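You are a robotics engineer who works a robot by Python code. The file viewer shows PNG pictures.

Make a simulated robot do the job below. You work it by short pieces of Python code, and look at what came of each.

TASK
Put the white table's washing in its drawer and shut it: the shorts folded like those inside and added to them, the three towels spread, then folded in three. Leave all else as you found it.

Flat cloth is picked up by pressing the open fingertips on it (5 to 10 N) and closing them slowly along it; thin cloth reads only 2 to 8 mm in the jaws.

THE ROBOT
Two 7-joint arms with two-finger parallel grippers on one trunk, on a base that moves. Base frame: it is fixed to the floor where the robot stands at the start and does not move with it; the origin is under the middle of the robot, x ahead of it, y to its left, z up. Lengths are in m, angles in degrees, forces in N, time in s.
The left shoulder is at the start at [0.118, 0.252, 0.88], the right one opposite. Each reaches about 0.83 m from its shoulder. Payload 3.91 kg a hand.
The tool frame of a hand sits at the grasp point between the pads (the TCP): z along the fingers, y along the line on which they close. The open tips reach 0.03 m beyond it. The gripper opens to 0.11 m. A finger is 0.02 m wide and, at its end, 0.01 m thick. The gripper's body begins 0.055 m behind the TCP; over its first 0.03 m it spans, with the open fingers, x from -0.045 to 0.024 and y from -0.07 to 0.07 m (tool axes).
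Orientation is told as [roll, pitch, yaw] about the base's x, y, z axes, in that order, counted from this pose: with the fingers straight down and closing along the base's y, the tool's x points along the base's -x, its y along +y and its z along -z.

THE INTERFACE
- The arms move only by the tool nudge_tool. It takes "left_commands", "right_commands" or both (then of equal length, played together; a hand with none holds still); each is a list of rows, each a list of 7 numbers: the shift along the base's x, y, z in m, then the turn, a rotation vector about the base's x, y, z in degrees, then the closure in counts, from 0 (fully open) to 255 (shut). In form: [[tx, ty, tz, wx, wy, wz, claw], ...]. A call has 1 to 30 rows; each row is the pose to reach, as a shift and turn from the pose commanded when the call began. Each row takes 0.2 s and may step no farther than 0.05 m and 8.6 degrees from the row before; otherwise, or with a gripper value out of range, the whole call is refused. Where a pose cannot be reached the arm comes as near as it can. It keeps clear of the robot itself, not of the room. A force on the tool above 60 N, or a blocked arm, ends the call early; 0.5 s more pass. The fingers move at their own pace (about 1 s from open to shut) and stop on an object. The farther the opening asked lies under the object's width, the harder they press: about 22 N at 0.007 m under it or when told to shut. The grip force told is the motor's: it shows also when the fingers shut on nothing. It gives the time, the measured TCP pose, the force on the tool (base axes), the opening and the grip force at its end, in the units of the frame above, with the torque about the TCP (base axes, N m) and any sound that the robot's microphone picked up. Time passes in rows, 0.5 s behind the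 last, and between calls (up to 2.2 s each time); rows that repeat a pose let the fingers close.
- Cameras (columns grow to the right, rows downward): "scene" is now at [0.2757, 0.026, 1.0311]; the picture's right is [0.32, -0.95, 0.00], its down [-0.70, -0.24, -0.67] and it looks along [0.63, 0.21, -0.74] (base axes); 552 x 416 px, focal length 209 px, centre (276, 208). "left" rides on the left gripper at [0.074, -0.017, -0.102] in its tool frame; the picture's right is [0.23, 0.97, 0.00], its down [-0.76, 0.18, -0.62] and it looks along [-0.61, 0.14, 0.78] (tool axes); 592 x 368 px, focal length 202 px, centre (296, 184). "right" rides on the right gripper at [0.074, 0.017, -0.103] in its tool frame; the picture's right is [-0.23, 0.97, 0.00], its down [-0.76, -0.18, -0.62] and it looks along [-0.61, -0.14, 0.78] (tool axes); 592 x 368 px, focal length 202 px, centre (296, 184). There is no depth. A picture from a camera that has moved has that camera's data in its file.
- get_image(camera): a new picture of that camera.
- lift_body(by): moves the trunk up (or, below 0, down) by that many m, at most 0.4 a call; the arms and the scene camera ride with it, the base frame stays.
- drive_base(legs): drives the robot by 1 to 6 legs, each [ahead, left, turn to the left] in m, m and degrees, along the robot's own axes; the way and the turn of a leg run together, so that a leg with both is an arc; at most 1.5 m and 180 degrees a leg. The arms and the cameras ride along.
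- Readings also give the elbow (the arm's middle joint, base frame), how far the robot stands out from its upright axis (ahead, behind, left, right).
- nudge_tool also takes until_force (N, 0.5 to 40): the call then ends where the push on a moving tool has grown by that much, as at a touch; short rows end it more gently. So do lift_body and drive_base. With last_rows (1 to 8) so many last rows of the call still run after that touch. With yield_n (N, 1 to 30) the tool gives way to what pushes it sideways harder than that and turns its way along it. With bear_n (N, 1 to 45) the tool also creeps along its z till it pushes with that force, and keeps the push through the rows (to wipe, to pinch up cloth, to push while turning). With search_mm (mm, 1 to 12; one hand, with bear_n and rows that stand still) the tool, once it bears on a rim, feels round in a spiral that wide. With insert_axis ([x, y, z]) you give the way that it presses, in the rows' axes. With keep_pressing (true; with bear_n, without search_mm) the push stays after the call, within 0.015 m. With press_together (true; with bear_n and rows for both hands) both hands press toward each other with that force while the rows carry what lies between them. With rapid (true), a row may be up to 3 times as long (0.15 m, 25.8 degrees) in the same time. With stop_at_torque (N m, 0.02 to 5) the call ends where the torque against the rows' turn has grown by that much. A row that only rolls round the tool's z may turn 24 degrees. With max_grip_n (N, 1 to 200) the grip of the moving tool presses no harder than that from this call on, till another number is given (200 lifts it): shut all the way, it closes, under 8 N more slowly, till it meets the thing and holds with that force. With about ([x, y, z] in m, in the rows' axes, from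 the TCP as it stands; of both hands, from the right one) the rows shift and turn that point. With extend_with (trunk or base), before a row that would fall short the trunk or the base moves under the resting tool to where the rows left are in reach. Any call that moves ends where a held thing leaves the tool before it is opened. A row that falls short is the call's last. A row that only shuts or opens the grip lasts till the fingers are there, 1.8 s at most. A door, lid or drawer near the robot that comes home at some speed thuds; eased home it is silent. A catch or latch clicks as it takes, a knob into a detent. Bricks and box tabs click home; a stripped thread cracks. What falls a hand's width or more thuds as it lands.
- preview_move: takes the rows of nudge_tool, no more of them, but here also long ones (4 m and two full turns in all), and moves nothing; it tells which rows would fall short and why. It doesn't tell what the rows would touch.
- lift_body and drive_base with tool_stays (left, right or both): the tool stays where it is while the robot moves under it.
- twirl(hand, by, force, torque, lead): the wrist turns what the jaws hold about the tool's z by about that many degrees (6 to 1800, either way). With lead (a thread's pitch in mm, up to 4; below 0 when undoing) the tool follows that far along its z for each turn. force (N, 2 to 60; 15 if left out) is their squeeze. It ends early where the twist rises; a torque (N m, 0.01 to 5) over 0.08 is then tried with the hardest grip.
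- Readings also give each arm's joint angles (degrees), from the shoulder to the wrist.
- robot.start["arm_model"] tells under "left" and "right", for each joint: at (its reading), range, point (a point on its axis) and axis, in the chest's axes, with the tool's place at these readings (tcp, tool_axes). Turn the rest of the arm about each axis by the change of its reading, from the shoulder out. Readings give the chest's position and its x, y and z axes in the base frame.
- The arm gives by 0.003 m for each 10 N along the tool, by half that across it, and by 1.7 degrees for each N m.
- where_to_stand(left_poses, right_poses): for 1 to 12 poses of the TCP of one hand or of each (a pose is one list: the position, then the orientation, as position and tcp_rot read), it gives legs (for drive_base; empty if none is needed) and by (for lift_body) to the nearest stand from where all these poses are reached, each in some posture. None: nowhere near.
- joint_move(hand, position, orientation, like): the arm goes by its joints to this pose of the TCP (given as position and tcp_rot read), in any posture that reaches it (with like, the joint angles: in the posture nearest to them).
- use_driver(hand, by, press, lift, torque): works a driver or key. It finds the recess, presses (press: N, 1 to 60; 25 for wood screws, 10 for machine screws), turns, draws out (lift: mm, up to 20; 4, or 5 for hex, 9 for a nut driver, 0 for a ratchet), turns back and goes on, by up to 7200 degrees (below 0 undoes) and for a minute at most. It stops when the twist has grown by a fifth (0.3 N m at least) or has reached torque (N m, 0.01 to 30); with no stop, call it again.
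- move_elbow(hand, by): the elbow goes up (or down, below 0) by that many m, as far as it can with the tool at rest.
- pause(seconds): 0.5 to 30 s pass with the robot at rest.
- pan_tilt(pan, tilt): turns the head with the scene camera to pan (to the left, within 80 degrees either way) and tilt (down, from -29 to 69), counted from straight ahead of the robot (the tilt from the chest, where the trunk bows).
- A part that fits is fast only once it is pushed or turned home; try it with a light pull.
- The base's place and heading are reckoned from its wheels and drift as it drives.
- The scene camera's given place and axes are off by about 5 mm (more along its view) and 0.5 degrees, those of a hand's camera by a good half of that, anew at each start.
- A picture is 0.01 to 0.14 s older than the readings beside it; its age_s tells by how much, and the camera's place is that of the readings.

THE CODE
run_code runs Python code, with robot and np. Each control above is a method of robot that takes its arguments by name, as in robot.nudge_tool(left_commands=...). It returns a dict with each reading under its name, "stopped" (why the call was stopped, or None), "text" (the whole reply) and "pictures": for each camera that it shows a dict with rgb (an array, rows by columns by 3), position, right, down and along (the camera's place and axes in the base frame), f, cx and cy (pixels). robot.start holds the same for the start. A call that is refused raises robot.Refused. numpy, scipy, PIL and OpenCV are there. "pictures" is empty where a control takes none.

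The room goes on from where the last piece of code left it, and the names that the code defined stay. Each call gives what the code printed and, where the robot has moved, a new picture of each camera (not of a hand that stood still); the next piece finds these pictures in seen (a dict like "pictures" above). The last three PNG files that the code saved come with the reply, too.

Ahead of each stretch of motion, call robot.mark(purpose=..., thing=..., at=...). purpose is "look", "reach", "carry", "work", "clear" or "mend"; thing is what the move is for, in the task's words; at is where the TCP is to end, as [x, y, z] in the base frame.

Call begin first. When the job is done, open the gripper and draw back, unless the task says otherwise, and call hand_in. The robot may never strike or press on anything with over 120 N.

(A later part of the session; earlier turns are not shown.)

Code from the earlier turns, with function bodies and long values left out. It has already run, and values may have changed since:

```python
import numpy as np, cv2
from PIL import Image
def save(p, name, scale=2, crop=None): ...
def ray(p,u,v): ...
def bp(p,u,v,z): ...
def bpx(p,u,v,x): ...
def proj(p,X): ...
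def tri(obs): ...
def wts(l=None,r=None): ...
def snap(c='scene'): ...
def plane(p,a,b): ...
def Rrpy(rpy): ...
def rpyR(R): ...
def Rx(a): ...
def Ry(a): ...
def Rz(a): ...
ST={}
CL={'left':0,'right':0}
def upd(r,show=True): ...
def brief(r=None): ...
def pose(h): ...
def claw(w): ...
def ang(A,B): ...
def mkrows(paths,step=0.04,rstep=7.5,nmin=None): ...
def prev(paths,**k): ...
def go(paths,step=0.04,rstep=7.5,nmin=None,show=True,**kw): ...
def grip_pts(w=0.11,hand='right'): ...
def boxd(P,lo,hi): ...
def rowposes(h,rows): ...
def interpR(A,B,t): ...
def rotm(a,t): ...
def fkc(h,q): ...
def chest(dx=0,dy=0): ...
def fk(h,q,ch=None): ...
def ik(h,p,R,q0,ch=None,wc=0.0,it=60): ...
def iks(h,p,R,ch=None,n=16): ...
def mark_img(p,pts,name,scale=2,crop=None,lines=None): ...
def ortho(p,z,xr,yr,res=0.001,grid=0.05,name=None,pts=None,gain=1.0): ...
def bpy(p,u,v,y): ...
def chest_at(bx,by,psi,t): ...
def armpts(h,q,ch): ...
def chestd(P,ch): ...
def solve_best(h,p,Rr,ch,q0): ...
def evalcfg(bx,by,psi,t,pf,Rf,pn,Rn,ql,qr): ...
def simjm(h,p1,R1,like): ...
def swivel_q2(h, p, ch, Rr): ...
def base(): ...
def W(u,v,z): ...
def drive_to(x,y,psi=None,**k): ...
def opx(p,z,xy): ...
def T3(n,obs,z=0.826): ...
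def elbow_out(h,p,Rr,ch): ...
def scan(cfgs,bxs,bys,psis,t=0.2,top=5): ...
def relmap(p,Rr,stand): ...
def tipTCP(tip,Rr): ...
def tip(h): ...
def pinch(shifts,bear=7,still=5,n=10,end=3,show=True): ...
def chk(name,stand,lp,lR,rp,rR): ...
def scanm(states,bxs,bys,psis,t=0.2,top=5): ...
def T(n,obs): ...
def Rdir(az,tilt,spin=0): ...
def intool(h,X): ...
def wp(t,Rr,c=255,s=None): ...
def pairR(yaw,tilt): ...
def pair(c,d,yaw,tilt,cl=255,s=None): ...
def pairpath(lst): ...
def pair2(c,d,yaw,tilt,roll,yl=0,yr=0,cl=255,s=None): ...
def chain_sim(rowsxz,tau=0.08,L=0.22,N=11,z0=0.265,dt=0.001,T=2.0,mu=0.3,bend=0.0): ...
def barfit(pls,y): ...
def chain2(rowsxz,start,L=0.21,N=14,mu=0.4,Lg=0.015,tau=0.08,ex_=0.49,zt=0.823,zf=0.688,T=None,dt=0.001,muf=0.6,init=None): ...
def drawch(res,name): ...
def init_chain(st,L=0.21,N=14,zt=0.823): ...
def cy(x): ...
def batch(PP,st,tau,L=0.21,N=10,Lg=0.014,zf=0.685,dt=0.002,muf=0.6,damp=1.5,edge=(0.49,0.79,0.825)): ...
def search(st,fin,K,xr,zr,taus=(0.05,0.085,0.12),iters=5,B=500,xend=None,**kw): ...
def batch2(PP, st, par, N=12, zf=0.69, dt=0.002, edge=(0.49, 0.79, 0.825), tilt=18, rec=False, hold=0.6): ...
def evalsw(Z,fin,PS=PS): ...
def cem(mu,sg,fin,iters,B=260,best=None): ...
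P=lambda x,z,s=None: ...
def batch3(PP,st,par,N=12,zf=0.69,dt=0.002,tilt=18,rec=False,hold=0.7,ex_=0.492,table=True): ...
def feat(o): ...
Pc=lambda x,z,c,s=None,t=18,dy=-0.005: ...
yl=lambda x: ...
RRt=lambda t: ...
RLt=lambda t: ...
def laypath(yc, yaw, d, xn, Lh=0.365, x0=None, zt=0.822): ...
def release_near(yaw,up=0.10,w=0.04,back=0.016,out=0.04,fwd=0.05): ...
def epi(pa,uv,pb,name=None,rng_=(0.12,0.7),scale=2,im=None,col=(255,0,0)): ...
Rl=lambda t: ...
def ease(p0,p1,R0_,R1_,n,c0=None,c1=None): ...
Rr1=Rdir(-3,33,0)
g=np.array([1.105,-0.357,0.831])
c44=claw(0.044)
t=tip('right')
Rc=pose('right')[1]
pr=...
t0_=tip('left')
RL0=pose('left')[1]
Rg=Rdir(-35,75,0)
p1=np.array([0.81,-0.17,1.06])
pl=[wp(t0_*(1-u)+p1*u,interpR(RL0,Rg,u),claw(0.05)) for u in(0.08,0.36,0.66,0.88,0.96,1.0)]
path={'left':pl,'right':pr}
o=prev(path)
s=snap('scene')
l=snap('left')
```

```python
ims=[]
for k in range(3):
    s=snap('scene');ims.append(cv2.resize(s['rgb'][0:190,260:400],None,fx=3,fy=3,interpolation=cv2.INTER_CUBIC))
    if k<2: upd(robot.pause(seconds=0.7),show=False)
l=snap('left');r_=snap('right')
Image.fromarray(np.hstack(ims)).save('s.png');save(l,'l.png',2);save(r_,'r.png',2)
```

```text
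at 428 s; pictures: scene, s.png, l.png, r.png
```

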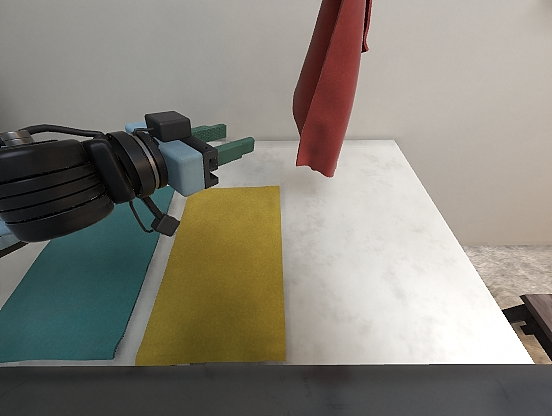

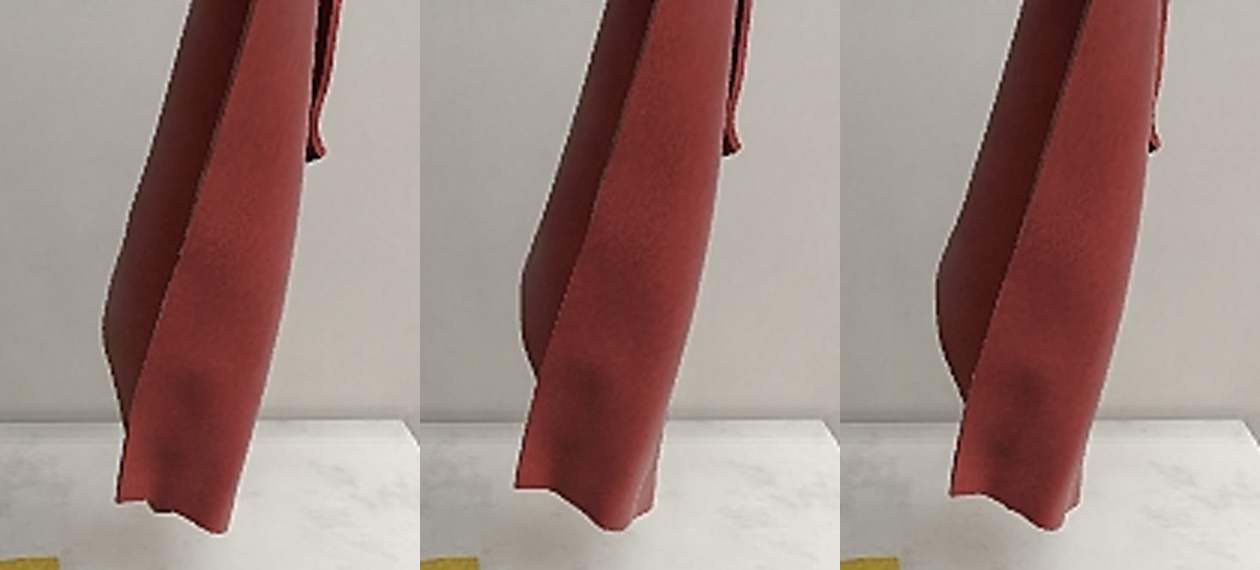

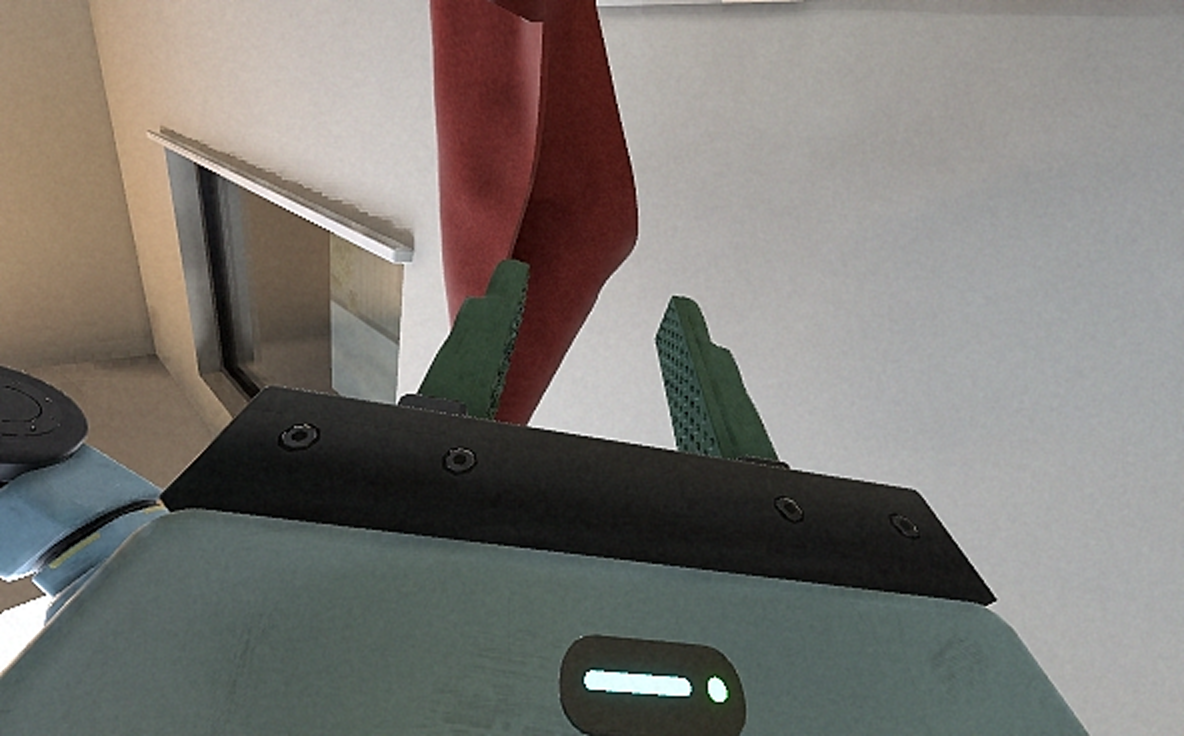

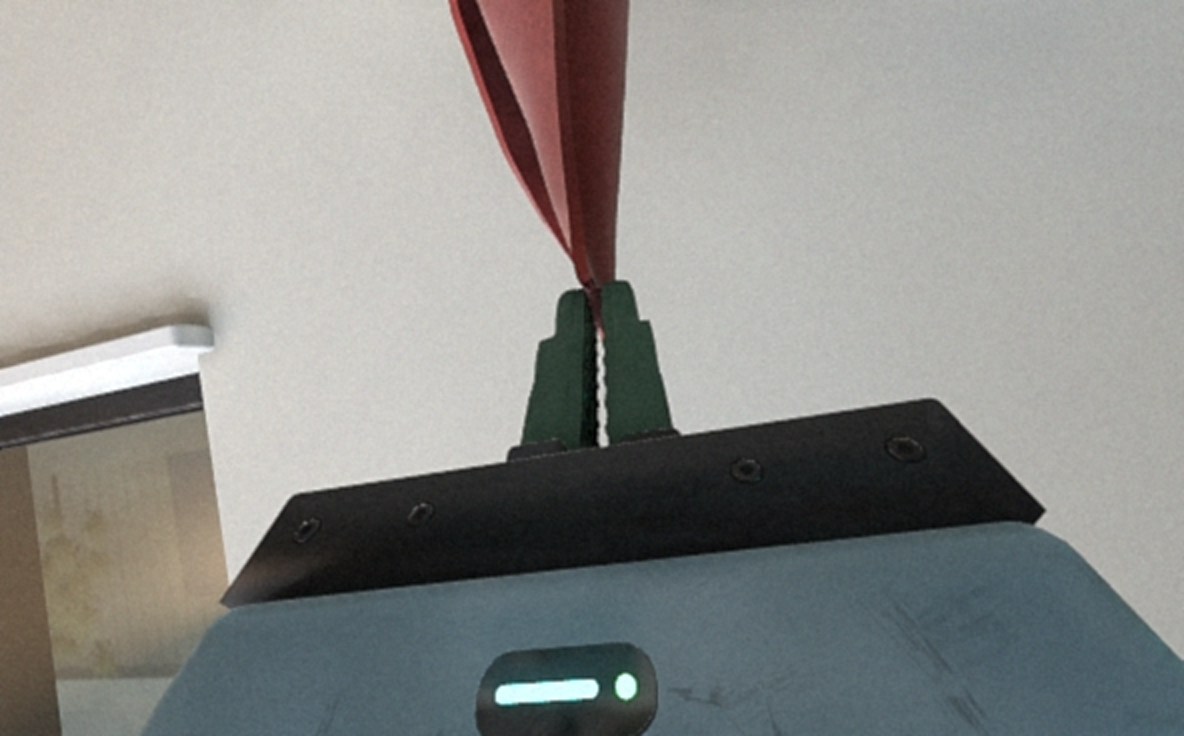

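```python
tr=tip('right');d=ray(s,367,51);d/=np.linalg.norm(d);o_=np.array(s['position'])
for t in np.arange(0.38,0.52,0.01):
    X=o_+d*t;print(np.round(X,3),round(np.linalg.norm(X-tr),3),np.round(proj(r_,X)),np.round(proj(l,X)))
```

```text
[ 0.874 -0.348  1.152] 0.175 [ 178. -179.] [208. 170.]
[ 0.883 -0.35   1.149] 0.175 [ 185. -150.] [212. 167.]
[ 0.893 -0.353  1.147] 0.175 [ 191. -126.] [216. 164.]
[ 0.902 -0.356  1.144] 0.176 [ 196. -106.] [220. 161.]
[ 0.911 -0.359  1.142] 0.178 [200. -88.] [223. 159.]
[ 0.92  -0.362  1.139] 0.18 [204. -73.] [227. 156.]
[ 0.93  -0.365  1.137] 0.182 [207. -60.] [230. 154.]
[ 0.939 -0.367  1.135] 0.185 [210. -48.] [233. 151.]
[ 0.948 -0.37   1.132] 0.189 [212. -37.] [236. 149.]
[ 0.958 -0.373  1.13 ] 0.193 [215. -28.] [239. 147.]
[ 0.967 -0.376  1.127] 0.197 [217. -19.] [241. 145.]
[ 0.976 -0.379  1.125] 0.202 [219. -11.] [244. 143.]
[ 0.985 -0.381  1.122] 0.207 [220.  -4.] [246. 141.]
[ 0.995 -0.384  1.12 ] 0.212 [222.   2.] [249. 140.]
[ 1.004 -0.387  1.117] 0.218 [224.   8.] [251. 138.]
at 428 s; pictures: none, as the robot has not moved
```

```python
robot.mark(purpose='work',thing="the red towel, its short corner turned toward the left hand",at=[0.92,-0.28,1.335])
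Rc=pose('right')[1];n=14
pr=ease(tip('right'),[0.945,-0.275,1.315],Rc,Rdir(-5,50,-75),n)
t0_=tip('left');RL0=pose('left')[1];Rg=Rdir(-38,80,0);p1=np.array([0.815,-0.195,1.135])
pl=ease(t0_,p1,RL0,Rg,n,claw(0.05),claw(0.04))
path={'left':pl,'right':pr}
o=prev(path,rstep=8.5)
if 'every row' in o['text']:
    go(path,rstep=8.5)
    upd(robot.pause(seconds=1.0),show=False)
    s=snap('scene');r_=snap('right');l=snap('left')
    save(s,'s.png',5,crop=(170,0,390,200));save(l,'l.png',2);save(r_,'r.png',2);print(tip('left'),tip('right'))
```

```text
rows 14
every row is in reach
  l [0.792, -0.177, 1.1399] [0.4, -80.1, -38.1] F [-0.4, 0.4, 0.5] w 0.041 g 0.0 q [120.2, 45.5, -70.0, 136.8, 35.9, -56.9, 66.5] el [0.6141, 0.2339, 1.094]
  r [0.922, -0.2724, 1.3342] [48.9, -11.4, -85.3] F [0.5, -0.8, -1.1] w 0.0043 g 21.7 q [154.1, 5.4, -70.4, 61.2, 63.1, -102.0, 131.1] el [0.672, -0.488, 1.2779]
  > left joints allow a turn about the tool's z of: [280.0, -170.0]
  > right joints allow a turn about the tool's z of: [40.0, -300.0]
  > robot x, y, heading: [0.3129, -0.2511, 3.0]
  > stops so far: 3
[ 0.81528517 -0.19517018  1.13464225] [ 0.94485662 -0.2745263   1.31477465]
at 433 s; pictures: scene, right, left, s.png, l.png, r.png
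```

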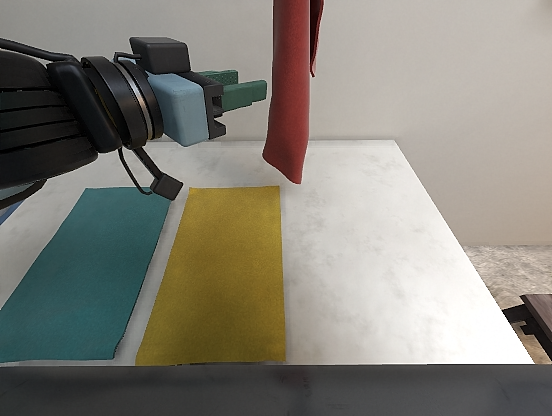

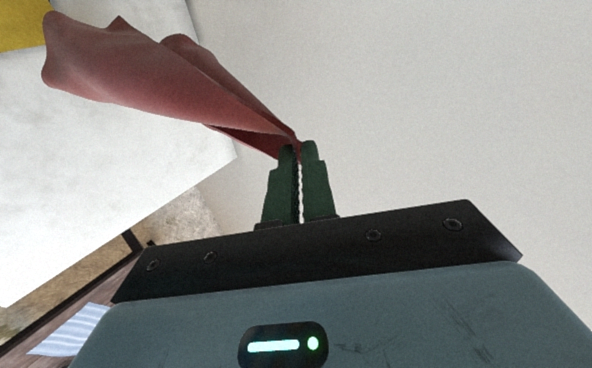

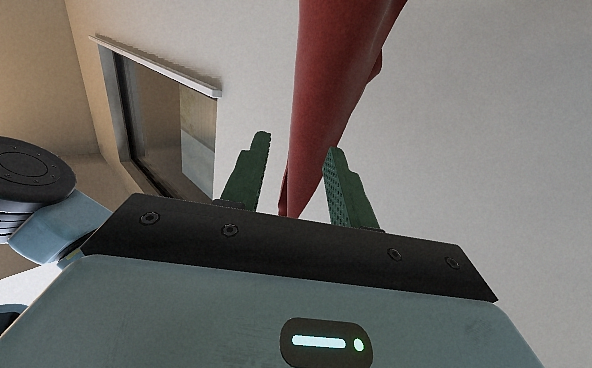

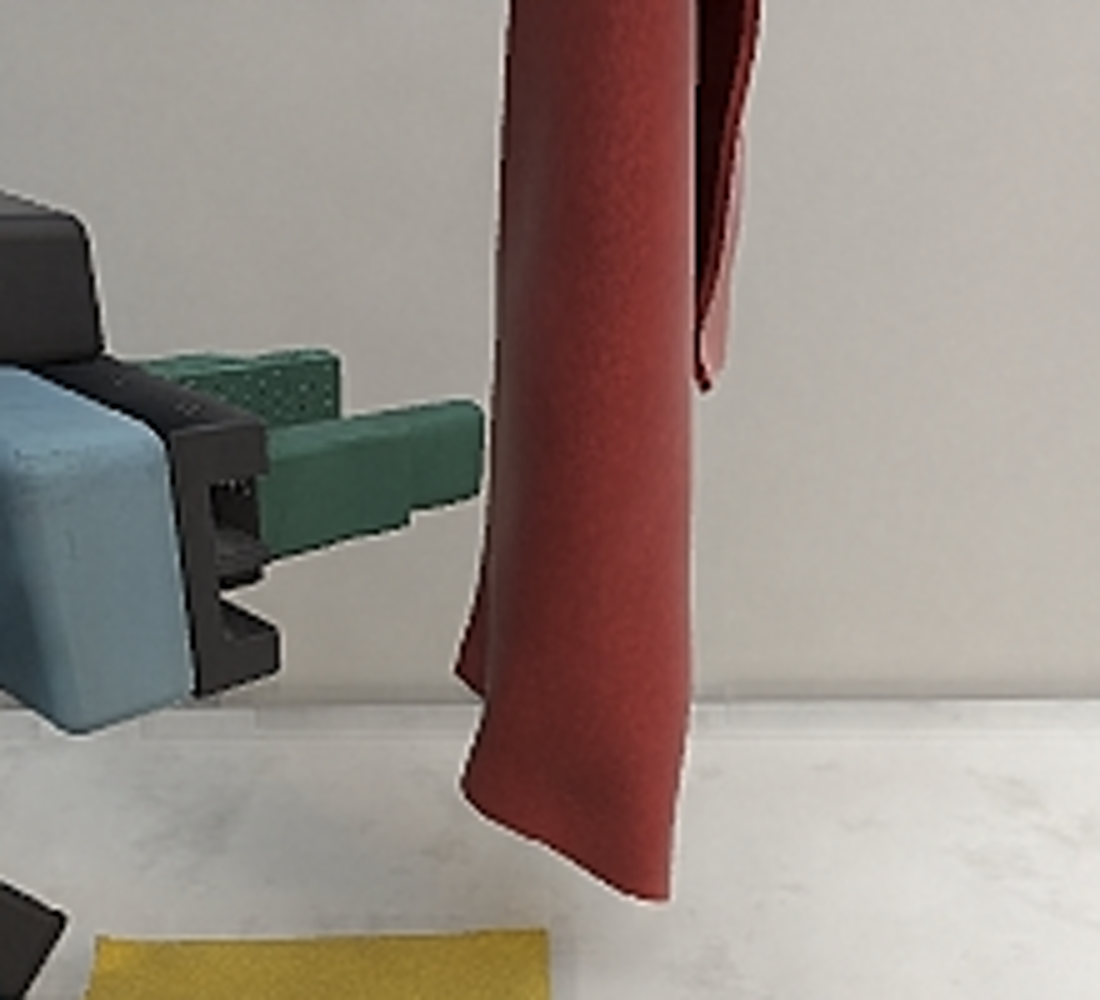

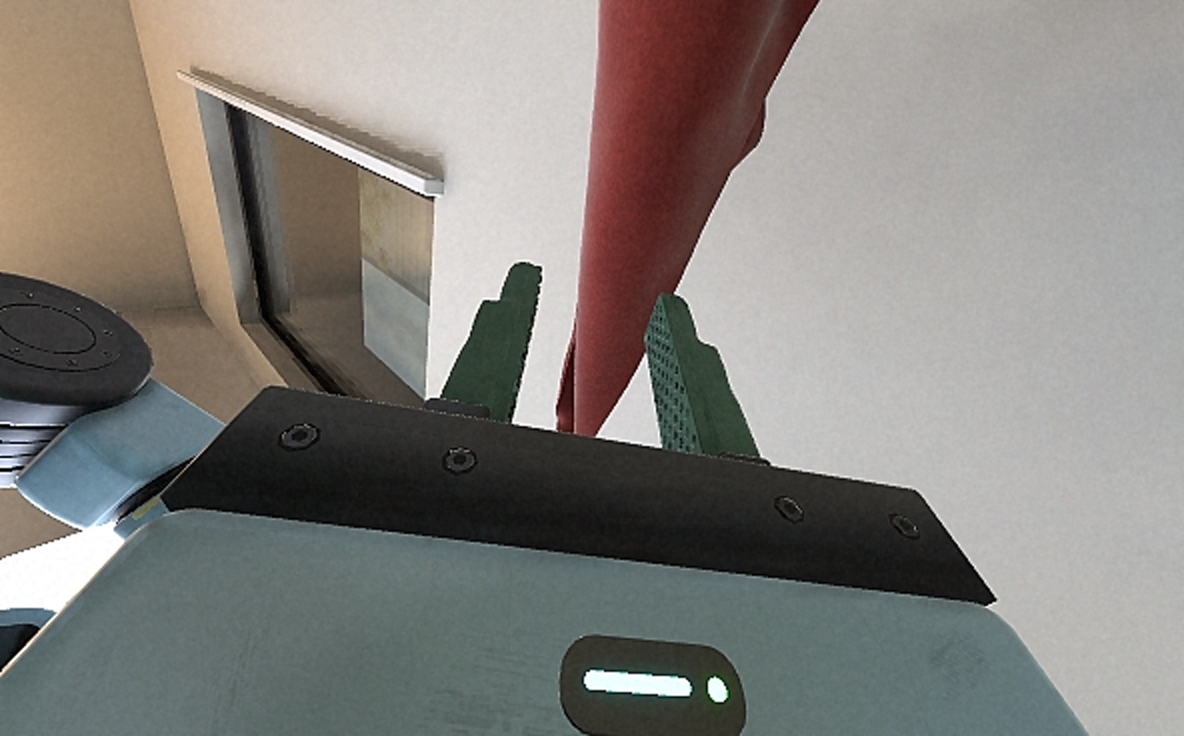

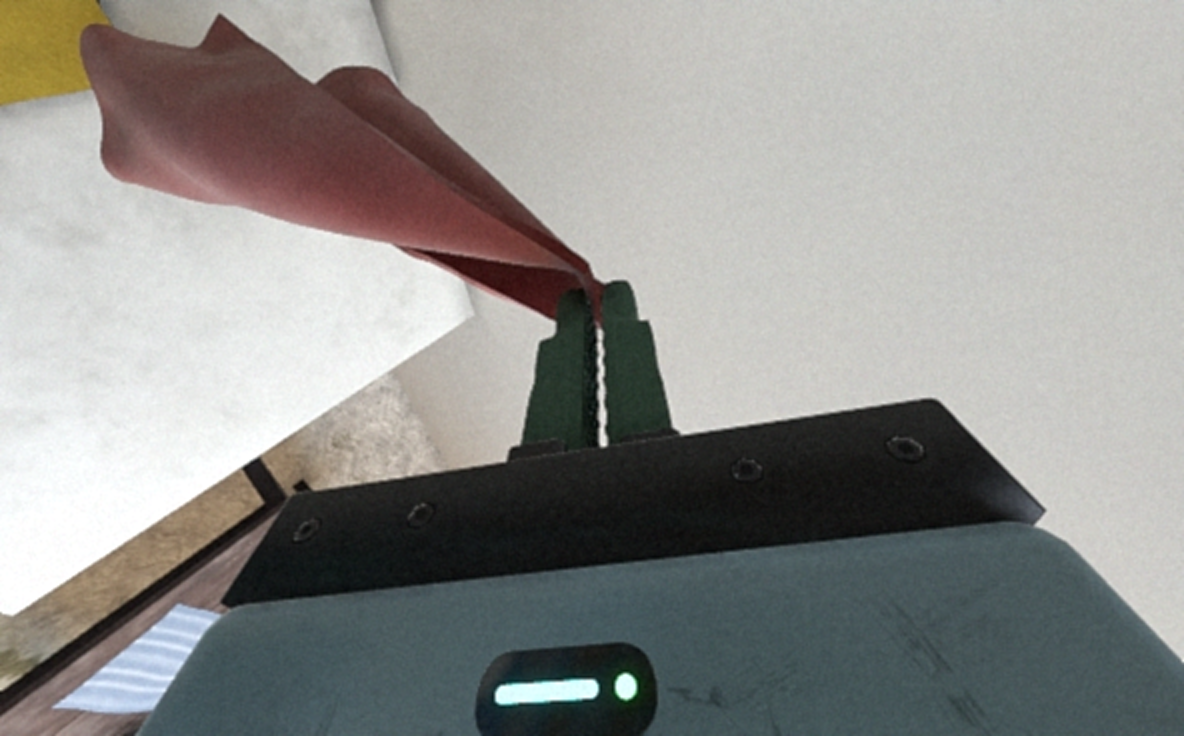

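```python
s=snap('scene');r_=snap('right')
save(s,'s.png',8,crop=(240,90,340,200));save(r_,'r.png',5,crop=(20,0,240,130))
def sidestates(yaw=-6,cx=0.735,yh=-0.30):
    e=Rz(yaw)@np.array([1.,0,0]);n=Rz(yaw)@np.array([0,-1.,0]);c=np.array([cx,yh,0]);out=[]
    for d,z,tl,azr in[(0.29,1.07,55,-35),(0.14,0.97,45,-25),(0,0.835,36,-15)]:
        out.append([('left',c+e*0.178+n*d+[0,0,z],Rdir(-75,tl,-90)),('right',c-e*0.17+n*d+[0,0,z],Rdir(azr,tl-10,-90))])
    return out
scanm(sidestates(),np.arange(0.08,0.30,0.03),[-0.24,-0.2,-0.16,-0.12,-0.08,-0.04],np.arange(-55,-10,5),top=8)
```

```text
| 3.0 | 0.26 | -0.04 | -50 | q2 [12, 37] L [0.61, 0.4] a0.38 c0.23 | q2 [38, 23] L [0.52, 0.35] a0.38 c0.15 | q2 [57, 3] L [0.46, 0.36] a0.36 c0.12
   | 1.0 | 0.29 | -0.04 | -45 | q2 [2, 50] L [0.62, 0.35] a0.38 c0.22 | q2 [30, 34] L [0.52, 0.3] a0.38 c0.12 | q2 [49, 10] L [0.46, 0.31] a0.37 c0.10
   | 0.0 | 0.23 | -0.04 | -50 | q2 [8, 32] L [0.63, 0.42] a0.37 c0.23 | q2 [38, 19] L [0.54, 0.38] a0.38 c0.17 | q2 [56, 0] L [0.49, 0.39] a0.35 c0.14
   | -0.2 | 0.26 | -0.08 | -45 | q2 [11, 41] L [0.6, 0.35] a0.38 c0.20 | q2 [37, 23] L [0.51, 0.32] a0.38 c0.12 | q2 [55, 1] L [0.46, 0.35] a0.34 c0.10
   | -0.4 | 0.26 | -0.08 | -40 | q2 [0, 48] L [0.62, 0.33] a0.38 c0.19 | q2 [28, 29] L [0.53, 0.29] a0.38 c0.11 | q2 [47, 5] L [0.48, 0.33] a0.35 c0.10
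   | -1.3 | 0.23 | -0.08 | -45 | q2 [8, 37] L [0.62, 0.38] a0.37 c0.20 | q2 [36, 20] L [0.53, 0.34] a0.38 c0.14 | q2 [54, -1] L [0.49, 0.38] a0.33 c0.12
   | -1.5 | 0.26 | -0.04 | -45 | q2 [-1, 45] L [0.63, 0.37] a0.37 c0.23 | q2 [30, 29] L [0.54, 0.33] a0.38 c0.14 | q2 [48, 8] L [0.48, 0.34] a0.37 c0.12
   | -1.7 | 0.26 | -0.04 | -55 | q2 [22, 30] L [0.59, 0.42] a0.38 c0.22 | q2 [47, 17] L [0.5, 0.37] a0.38 c0.15 | q2 [66, -2] L [0.45, 0.38] a0.35 c0.12
at 436 s; pictures: s.png, r.png
```

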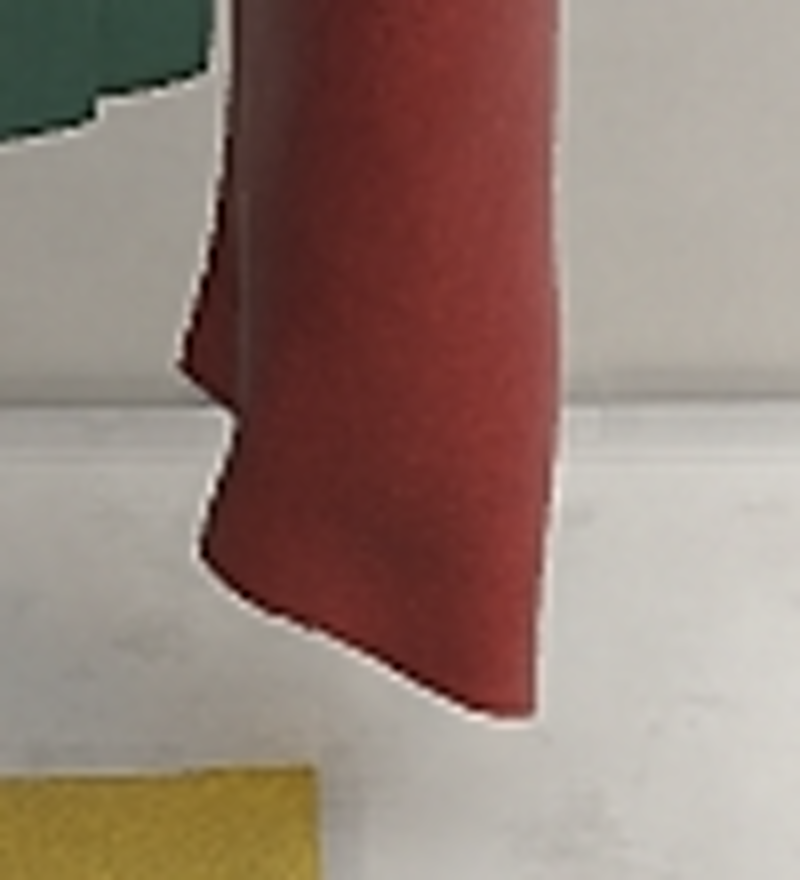

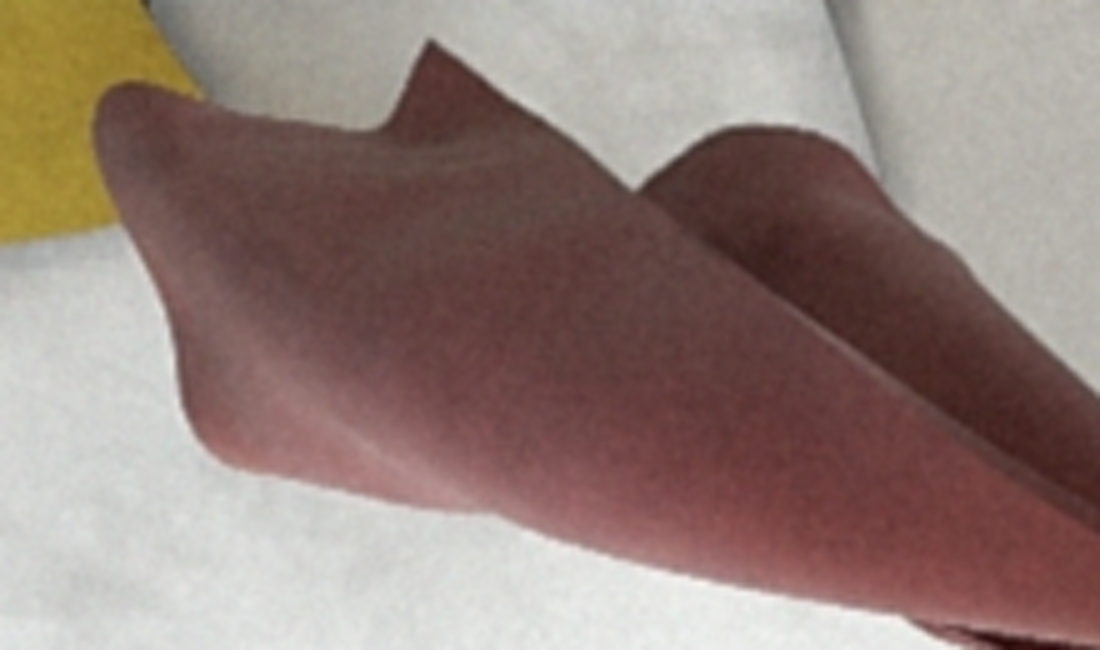

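```python
import inspect
s=snap('scene'); l_=snap('left'); r_=snap('right')
save(s,'s.png'); save(l_,'l.png'); save(r_,'r.png')
```

```text
at 437 s; pictures: s.png, l.png, r.png
```

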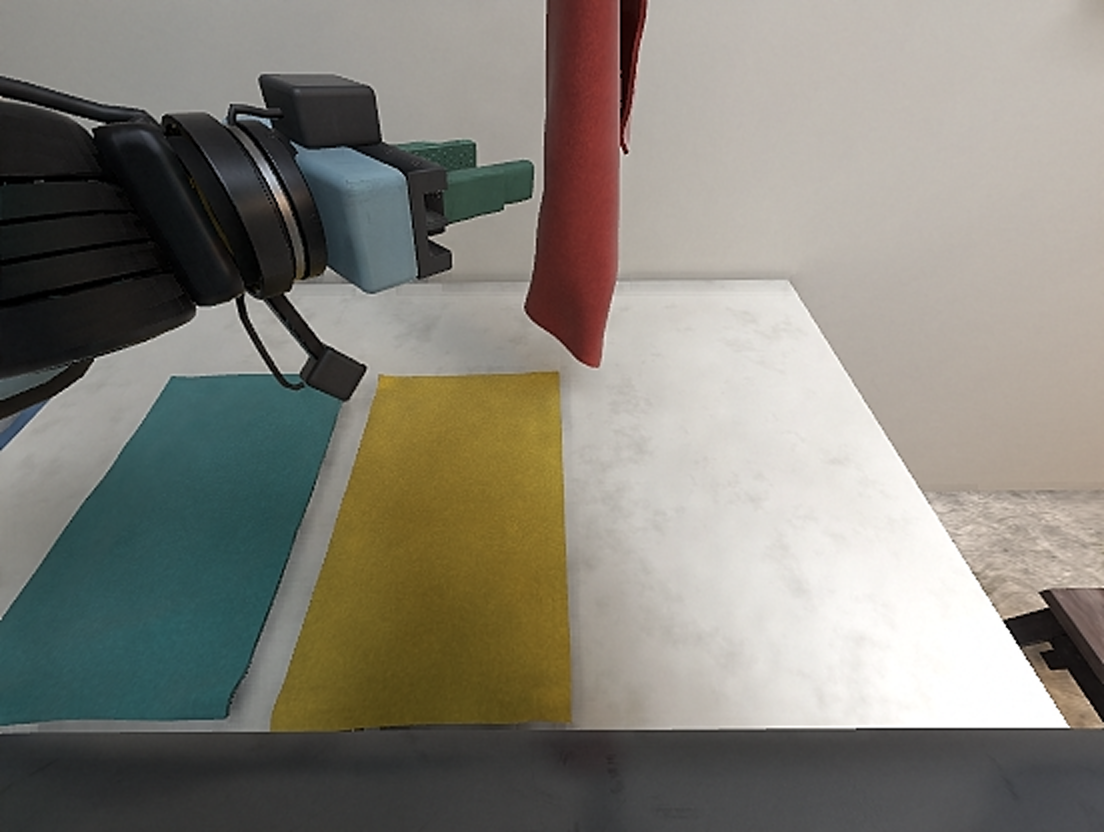

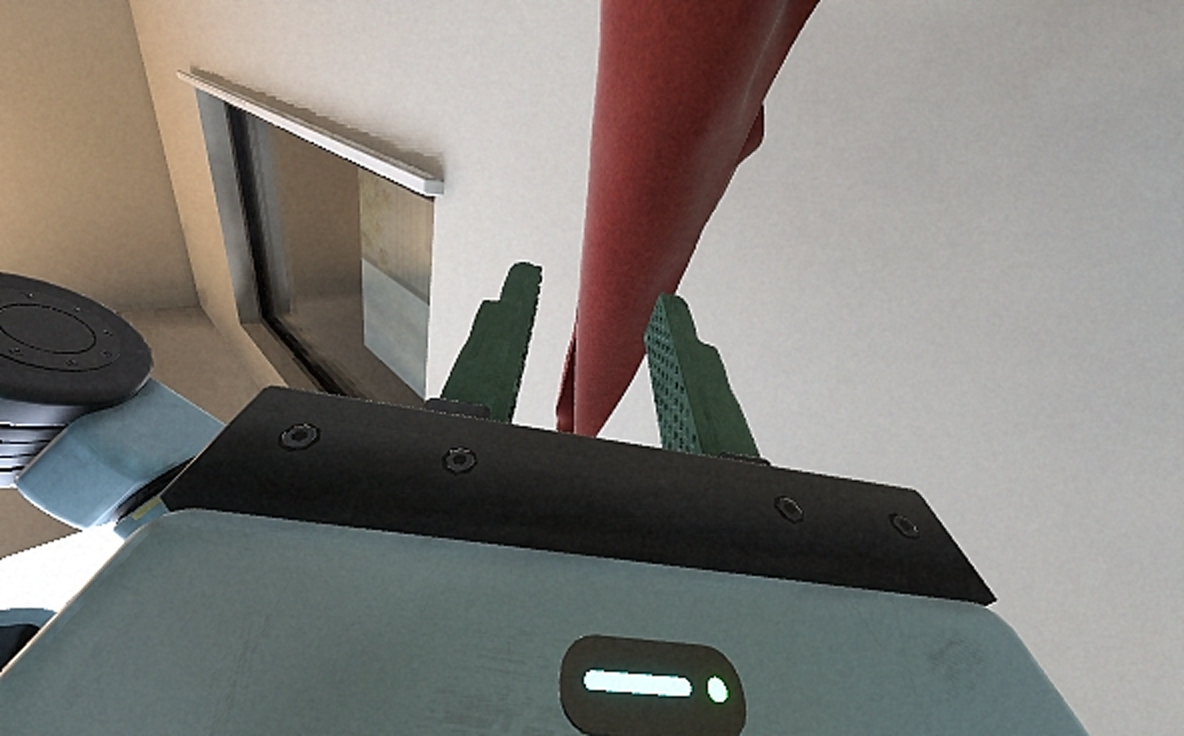

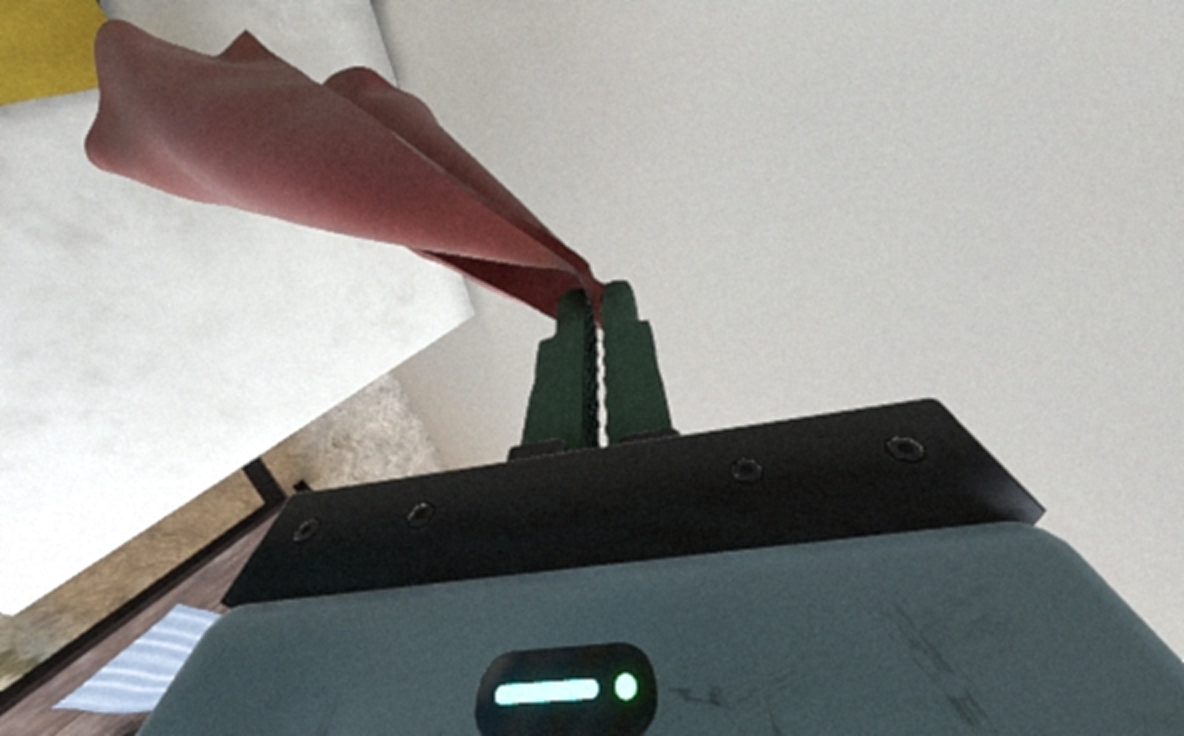

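```python
print(ST.get('head'), [k for k in ST])
brief()
save(s,'s.png',scale=5,crop=(230,0,350,200))
save(r_,'r.png',scale=4,crop=(20,0,320,170))
```

```text
None ['stopped', 'time_s', 'left_position', 'left_tcp_rot', 'left_contact_force', 'left_moment', 'left_gripper_width', 'left_finger_force', 'left_joint angles', 'left_elbow', 'right_position', 'right_tcp_rot', 'right_contact_force', 'right_moment', 'right_gripper_width', 'right_finger_force', 'right_joint angles', 'right_elbow', 'trunk travel left (down, up)', 'robot x, y, heading', 'stands out', 'chest position', 'chest axes', 'head pan, tilt', "right joints allow a turn about the tool's z of", "left joints allow a turn about the tool's z of", 'stopped in leg 1', 'the left upper arm leant on something, up to 24 N', 'stops so far', 'stopped in row 4 (left hand)', 'left_mean force', 'right_mean force', 'heard', 'stopped in row 5 (right hand)']
  l [0.7919, -0.1771, 1.1398] [0.4, -80.1, -38.1] F [-0.4, 0.4, 0.5] w 0.041 g 0.1 q [120.2, 45.5, -70.0, 136.8, 35.9, -56.9, 66.5] el [0.6142, 0.234, 1.093]
  r [0.922, -0.2725, 1.3341] [48.9, -11.5, -85.2] F [0.5, -0.7, -1.0] w 0.0043 g 22.0 q [154.1, 5.4, -70.5, 61.2, 63.1, -102.0, 131.1] el [0.672, -0.488, 1.2779]
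at 437 s; pictures: s.png, r.png
```

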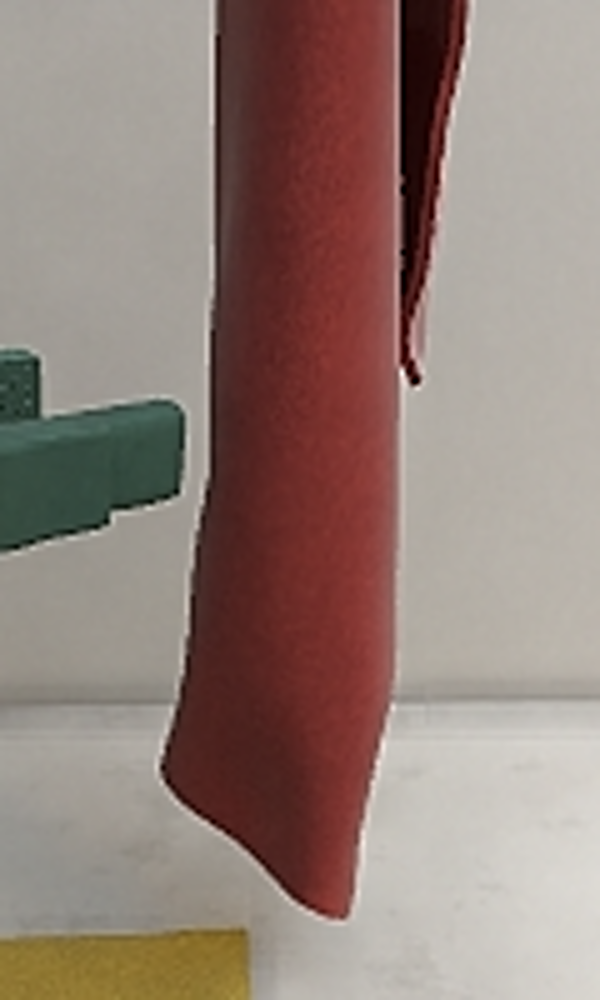

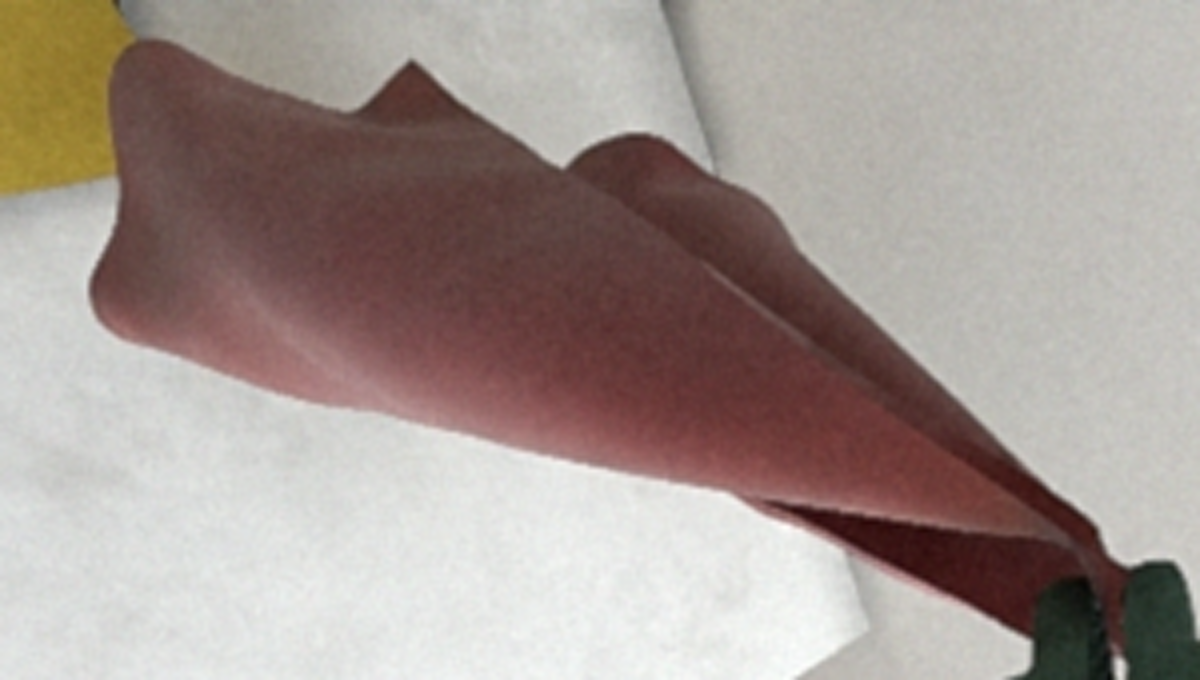

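```python
s=snap('scene'); l_=snap('left'); r_=snap('right')
im=epi(r_,(123,15.3),s,rng_=(0.15,0.6),scale=2)
im=epi(r_,(43,73),s,rng_=(0.15,0.6),scale=2,im=im,col=(0,255,0))
im=epi(r_,(55,11),s,rng_=(0.15,0.6),scale=2,im=im,col=(0,0,255))
im=epi(r_,(178,33),s,rng_=(0.15,0.6),scale=2,im=im,col=(255,255,0))
Image.fromarray(im).save('s.png')
im=epi(r_,(123,15.3),l_,rng_=(0.15,0.6),scale=2)
im=epi(r_,(178,33),l_,rng_=(0.15,0.6),scale=2,im=im,col=(255,255,0))
Image.fromarray(im).save('l.png')
save(r_,'r.png')
for d in (0.3,0.33,0.36,0.39,0.42):
    v=ray(r_,123,15.3);v/=np.linalg.norm(v);X=np.array(r_['position'])+v*d;print(d,X.round(3),np.linalg.norm(X-tip('right')).round(3),proj(s,X).round(1),proj(l_,X).round(1))
print(s['position'],l_['position'],r_['position'])
```

```text
0.3 [ 0.934 -0.198  1.11 ] 0.219 [263.7  67.3] [357.2 116.7]
0.33 [ 0.943 -0.199  1.081] 0.245 [265.2  83.3] [368.4  90.6]
0.36 [ 0.951 -0.199  1.053] 0.273 [266.5  97.1] [380.2  63. ]
0.39 [ 0.96  -0.2    1.024] 0.301 [267.6 109.2] [392.7  33.7]
0.42 [ 0.968 -0.201  0.995] 0.329 [268.6 119.9] [406.    2.6]
[ 0.5216 -0.2409  1.2454] [ 0.6908 -0.1213  1.0846] [ 0.8493 -0.1908  1.3978]
at 437 s; pictures: s.png, l.png, r.png
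```

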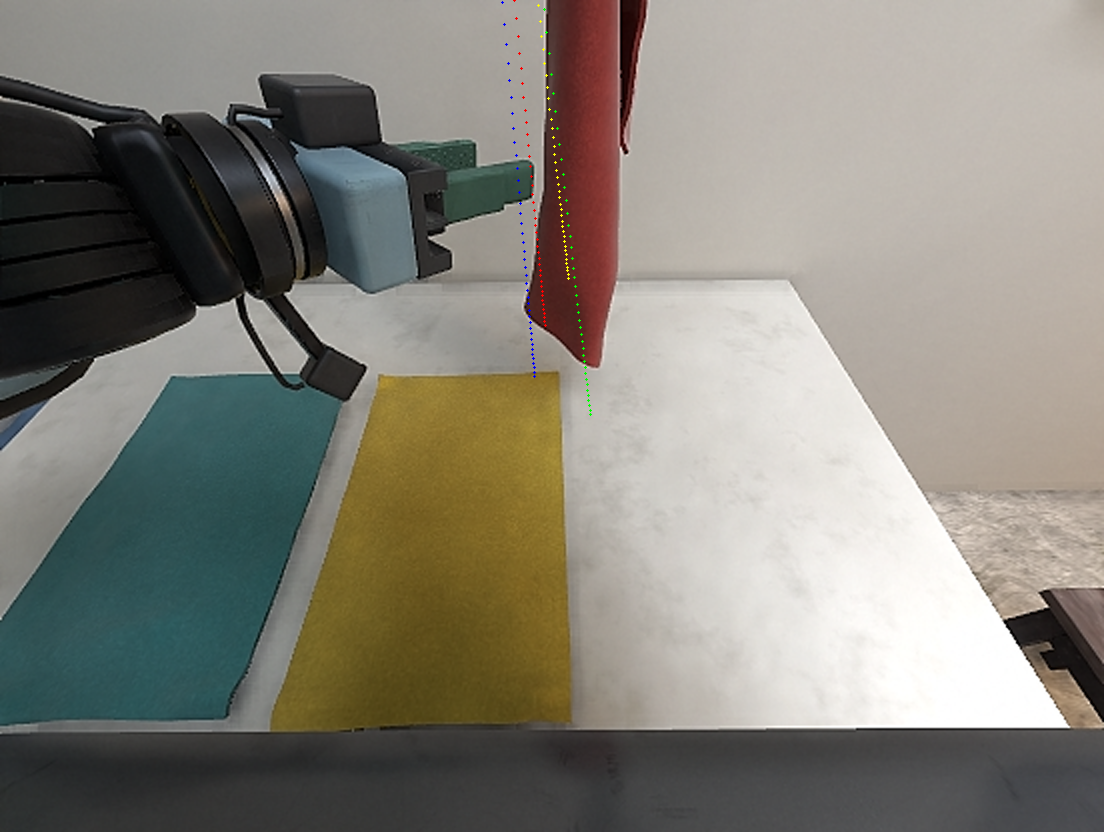

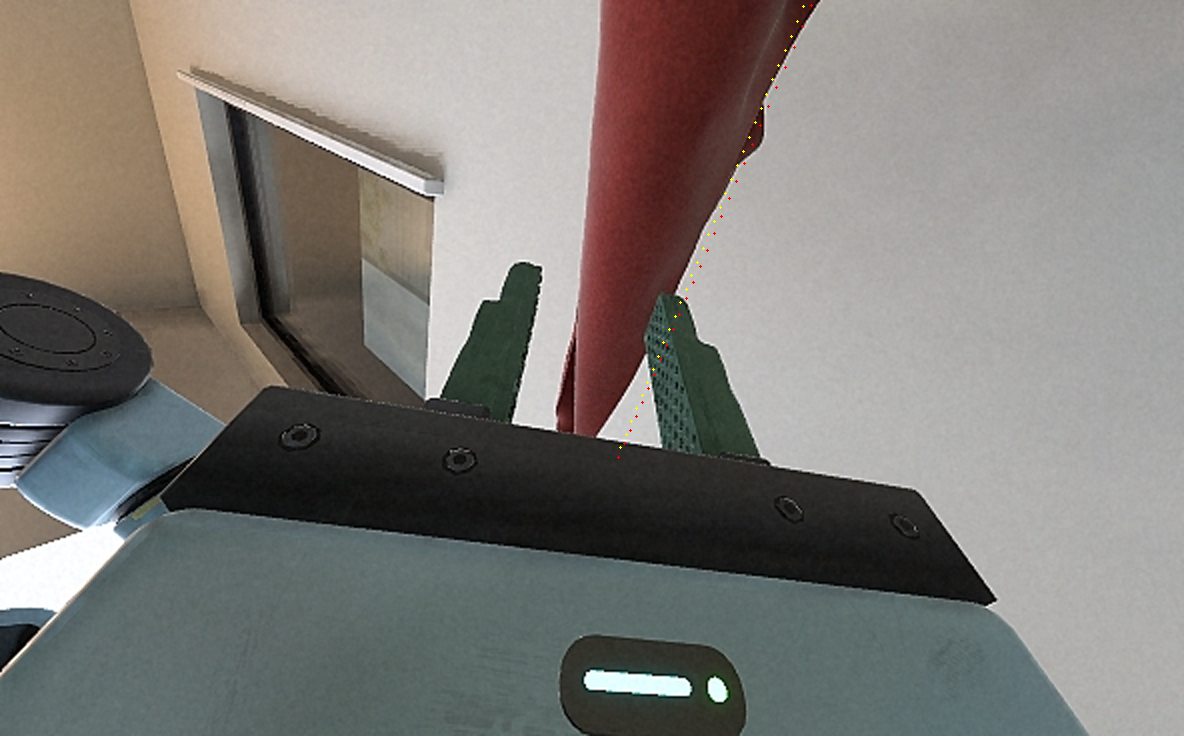

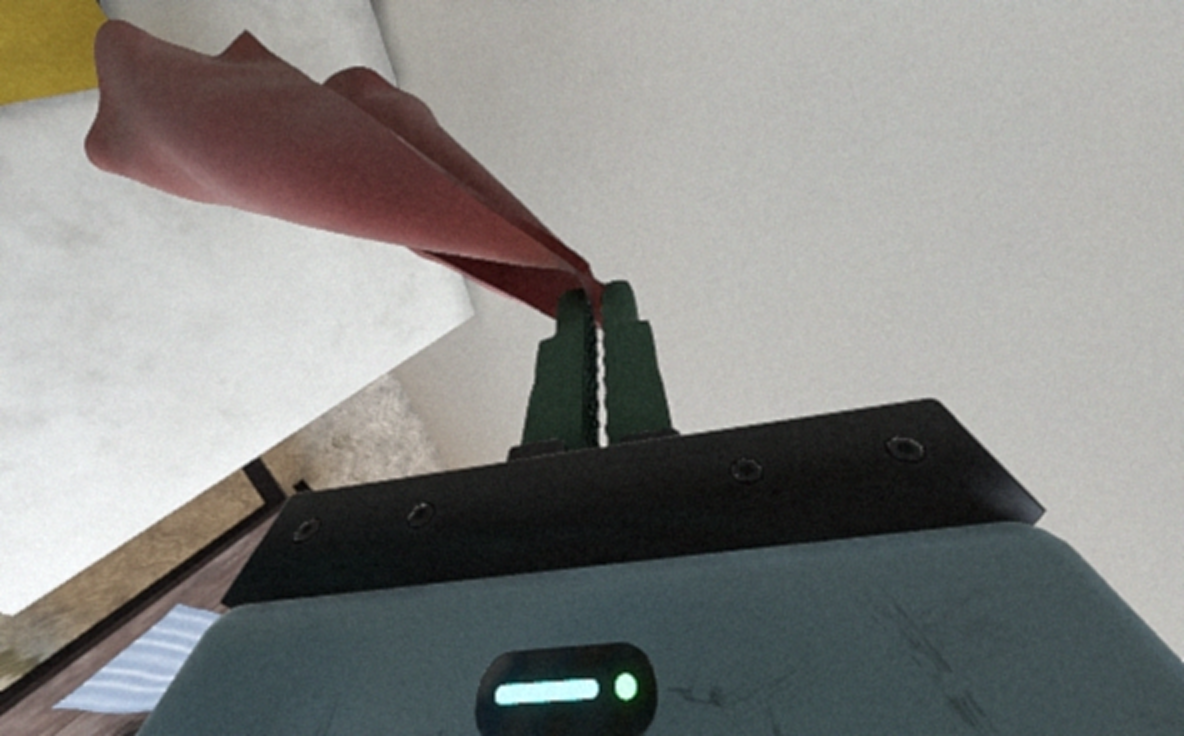

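```python
v=ray(r_,123,15.3);v/=np.linalg.norm(v);o=np.array(r_['position'])
for d in (0.44,0.455,0.47):
    X=o+v*d;le=tip('right')-X;le/=np.linalg.norm(le)
    v2=ray(r_,109,28);nrm=np.cross(v,v2);se=np.cross(nrm,le);se/=np.linalg.norm(se)
    if (proj(r_,X+0.02*se)-[123,15.3])@np.array([-14,13])<0: se=-se
    print(X.round(3),np.linalg.norm(X-tip('right')).round(3),'short edge',se.round(2),'tip az',np.degrees(np.arctan2(-se[1],-se[0])).round())
T('lobe',[(r_,55,11),(s,263.5,154)]);T('D',[(r_,43,73),(s,298,184)])
pth={'right':ease(tip('right'),[0.94,-0.28,1.315],pose('right')[1],Rdir(8,50,0),16),
     'left':ease(tip('left'),[0.845,-0.125,0.985],pose('left')[1],Rdir(-58,78,0),16,CL['left'],claw(0.05))}
prev(pth,step=0.05,rstep=8.4)
```

```text
[ 0.974 -0.201  0.976] 0.348 short edge [-0.86 -0.48 -0.18] tip az 29.0
[ 0.978 -0.202  0.962] 0.362 short edge [-0.86 -0.48 -0.18] tip az 29.0
[ 0.983 -0.202  0.947] 0.377 short edge [-0.86 -0.48 -0.18] tip az 29.0
lobe [ 0.9098 -0.1931  0.9455] [[-0.9, -1.1], [0.5, -0.0]]
D [ 0.8604 -0.2675  0.9016] [[3.9, 4.5], [-2.7, 0.3]]
rows 16
every row is in reach
at 437 s; pictures: scene
```

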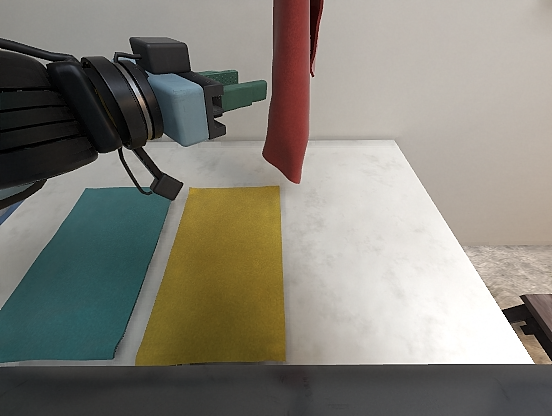

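```python
robot.mark(purpose='reach',thing='red towel, second corner',at=[0.80,-0.14,0.99])
pth={'right':ease(tip('right'),[0.945,-0.28,1.315],pose('right')[1],Rdir(5,50,0),18),
     'left':ease(tip('left'),[0.815,-0.16,0.98],pose('left')[1],Rdir(-58,78,0),18,CL['left'],claw(0.05))}
r=go(pth,step=0.05,rstep=8.4)
```

```text
l [0.8001, -0.1355, 0.9864] [0.2, -78.0, -58.6] F [-0.2, 0.6, 0.6] w 0.0499 g 0.1 q [111.6, 60.4, -91.2, 127.9, 41.0, -10.0, 40.7] el [0.5462, 0.2878, 1.0541]
  r [0.9223, -0.2816, 1.3339] [-0.1, -49.8, 4.9] F [0.6, -0.8, -1.2] w 0.0043 g 21.6 q [156.2, 11.6, -75.0, 66.3, 73.0, -94.0, 50.9] el [0.667, -0.5242, 1.2841]
  > left joints allow a turn about the tool's z of: [330.0, -200.0]
  > right joints allow a turn about the tool's z of: [140.0, -220.0]
  > robot x, y, heading: [0.3129, -0.2511, 3.0]
  > stops so far: 3
at 442 s; pictures: scene, right, left
```

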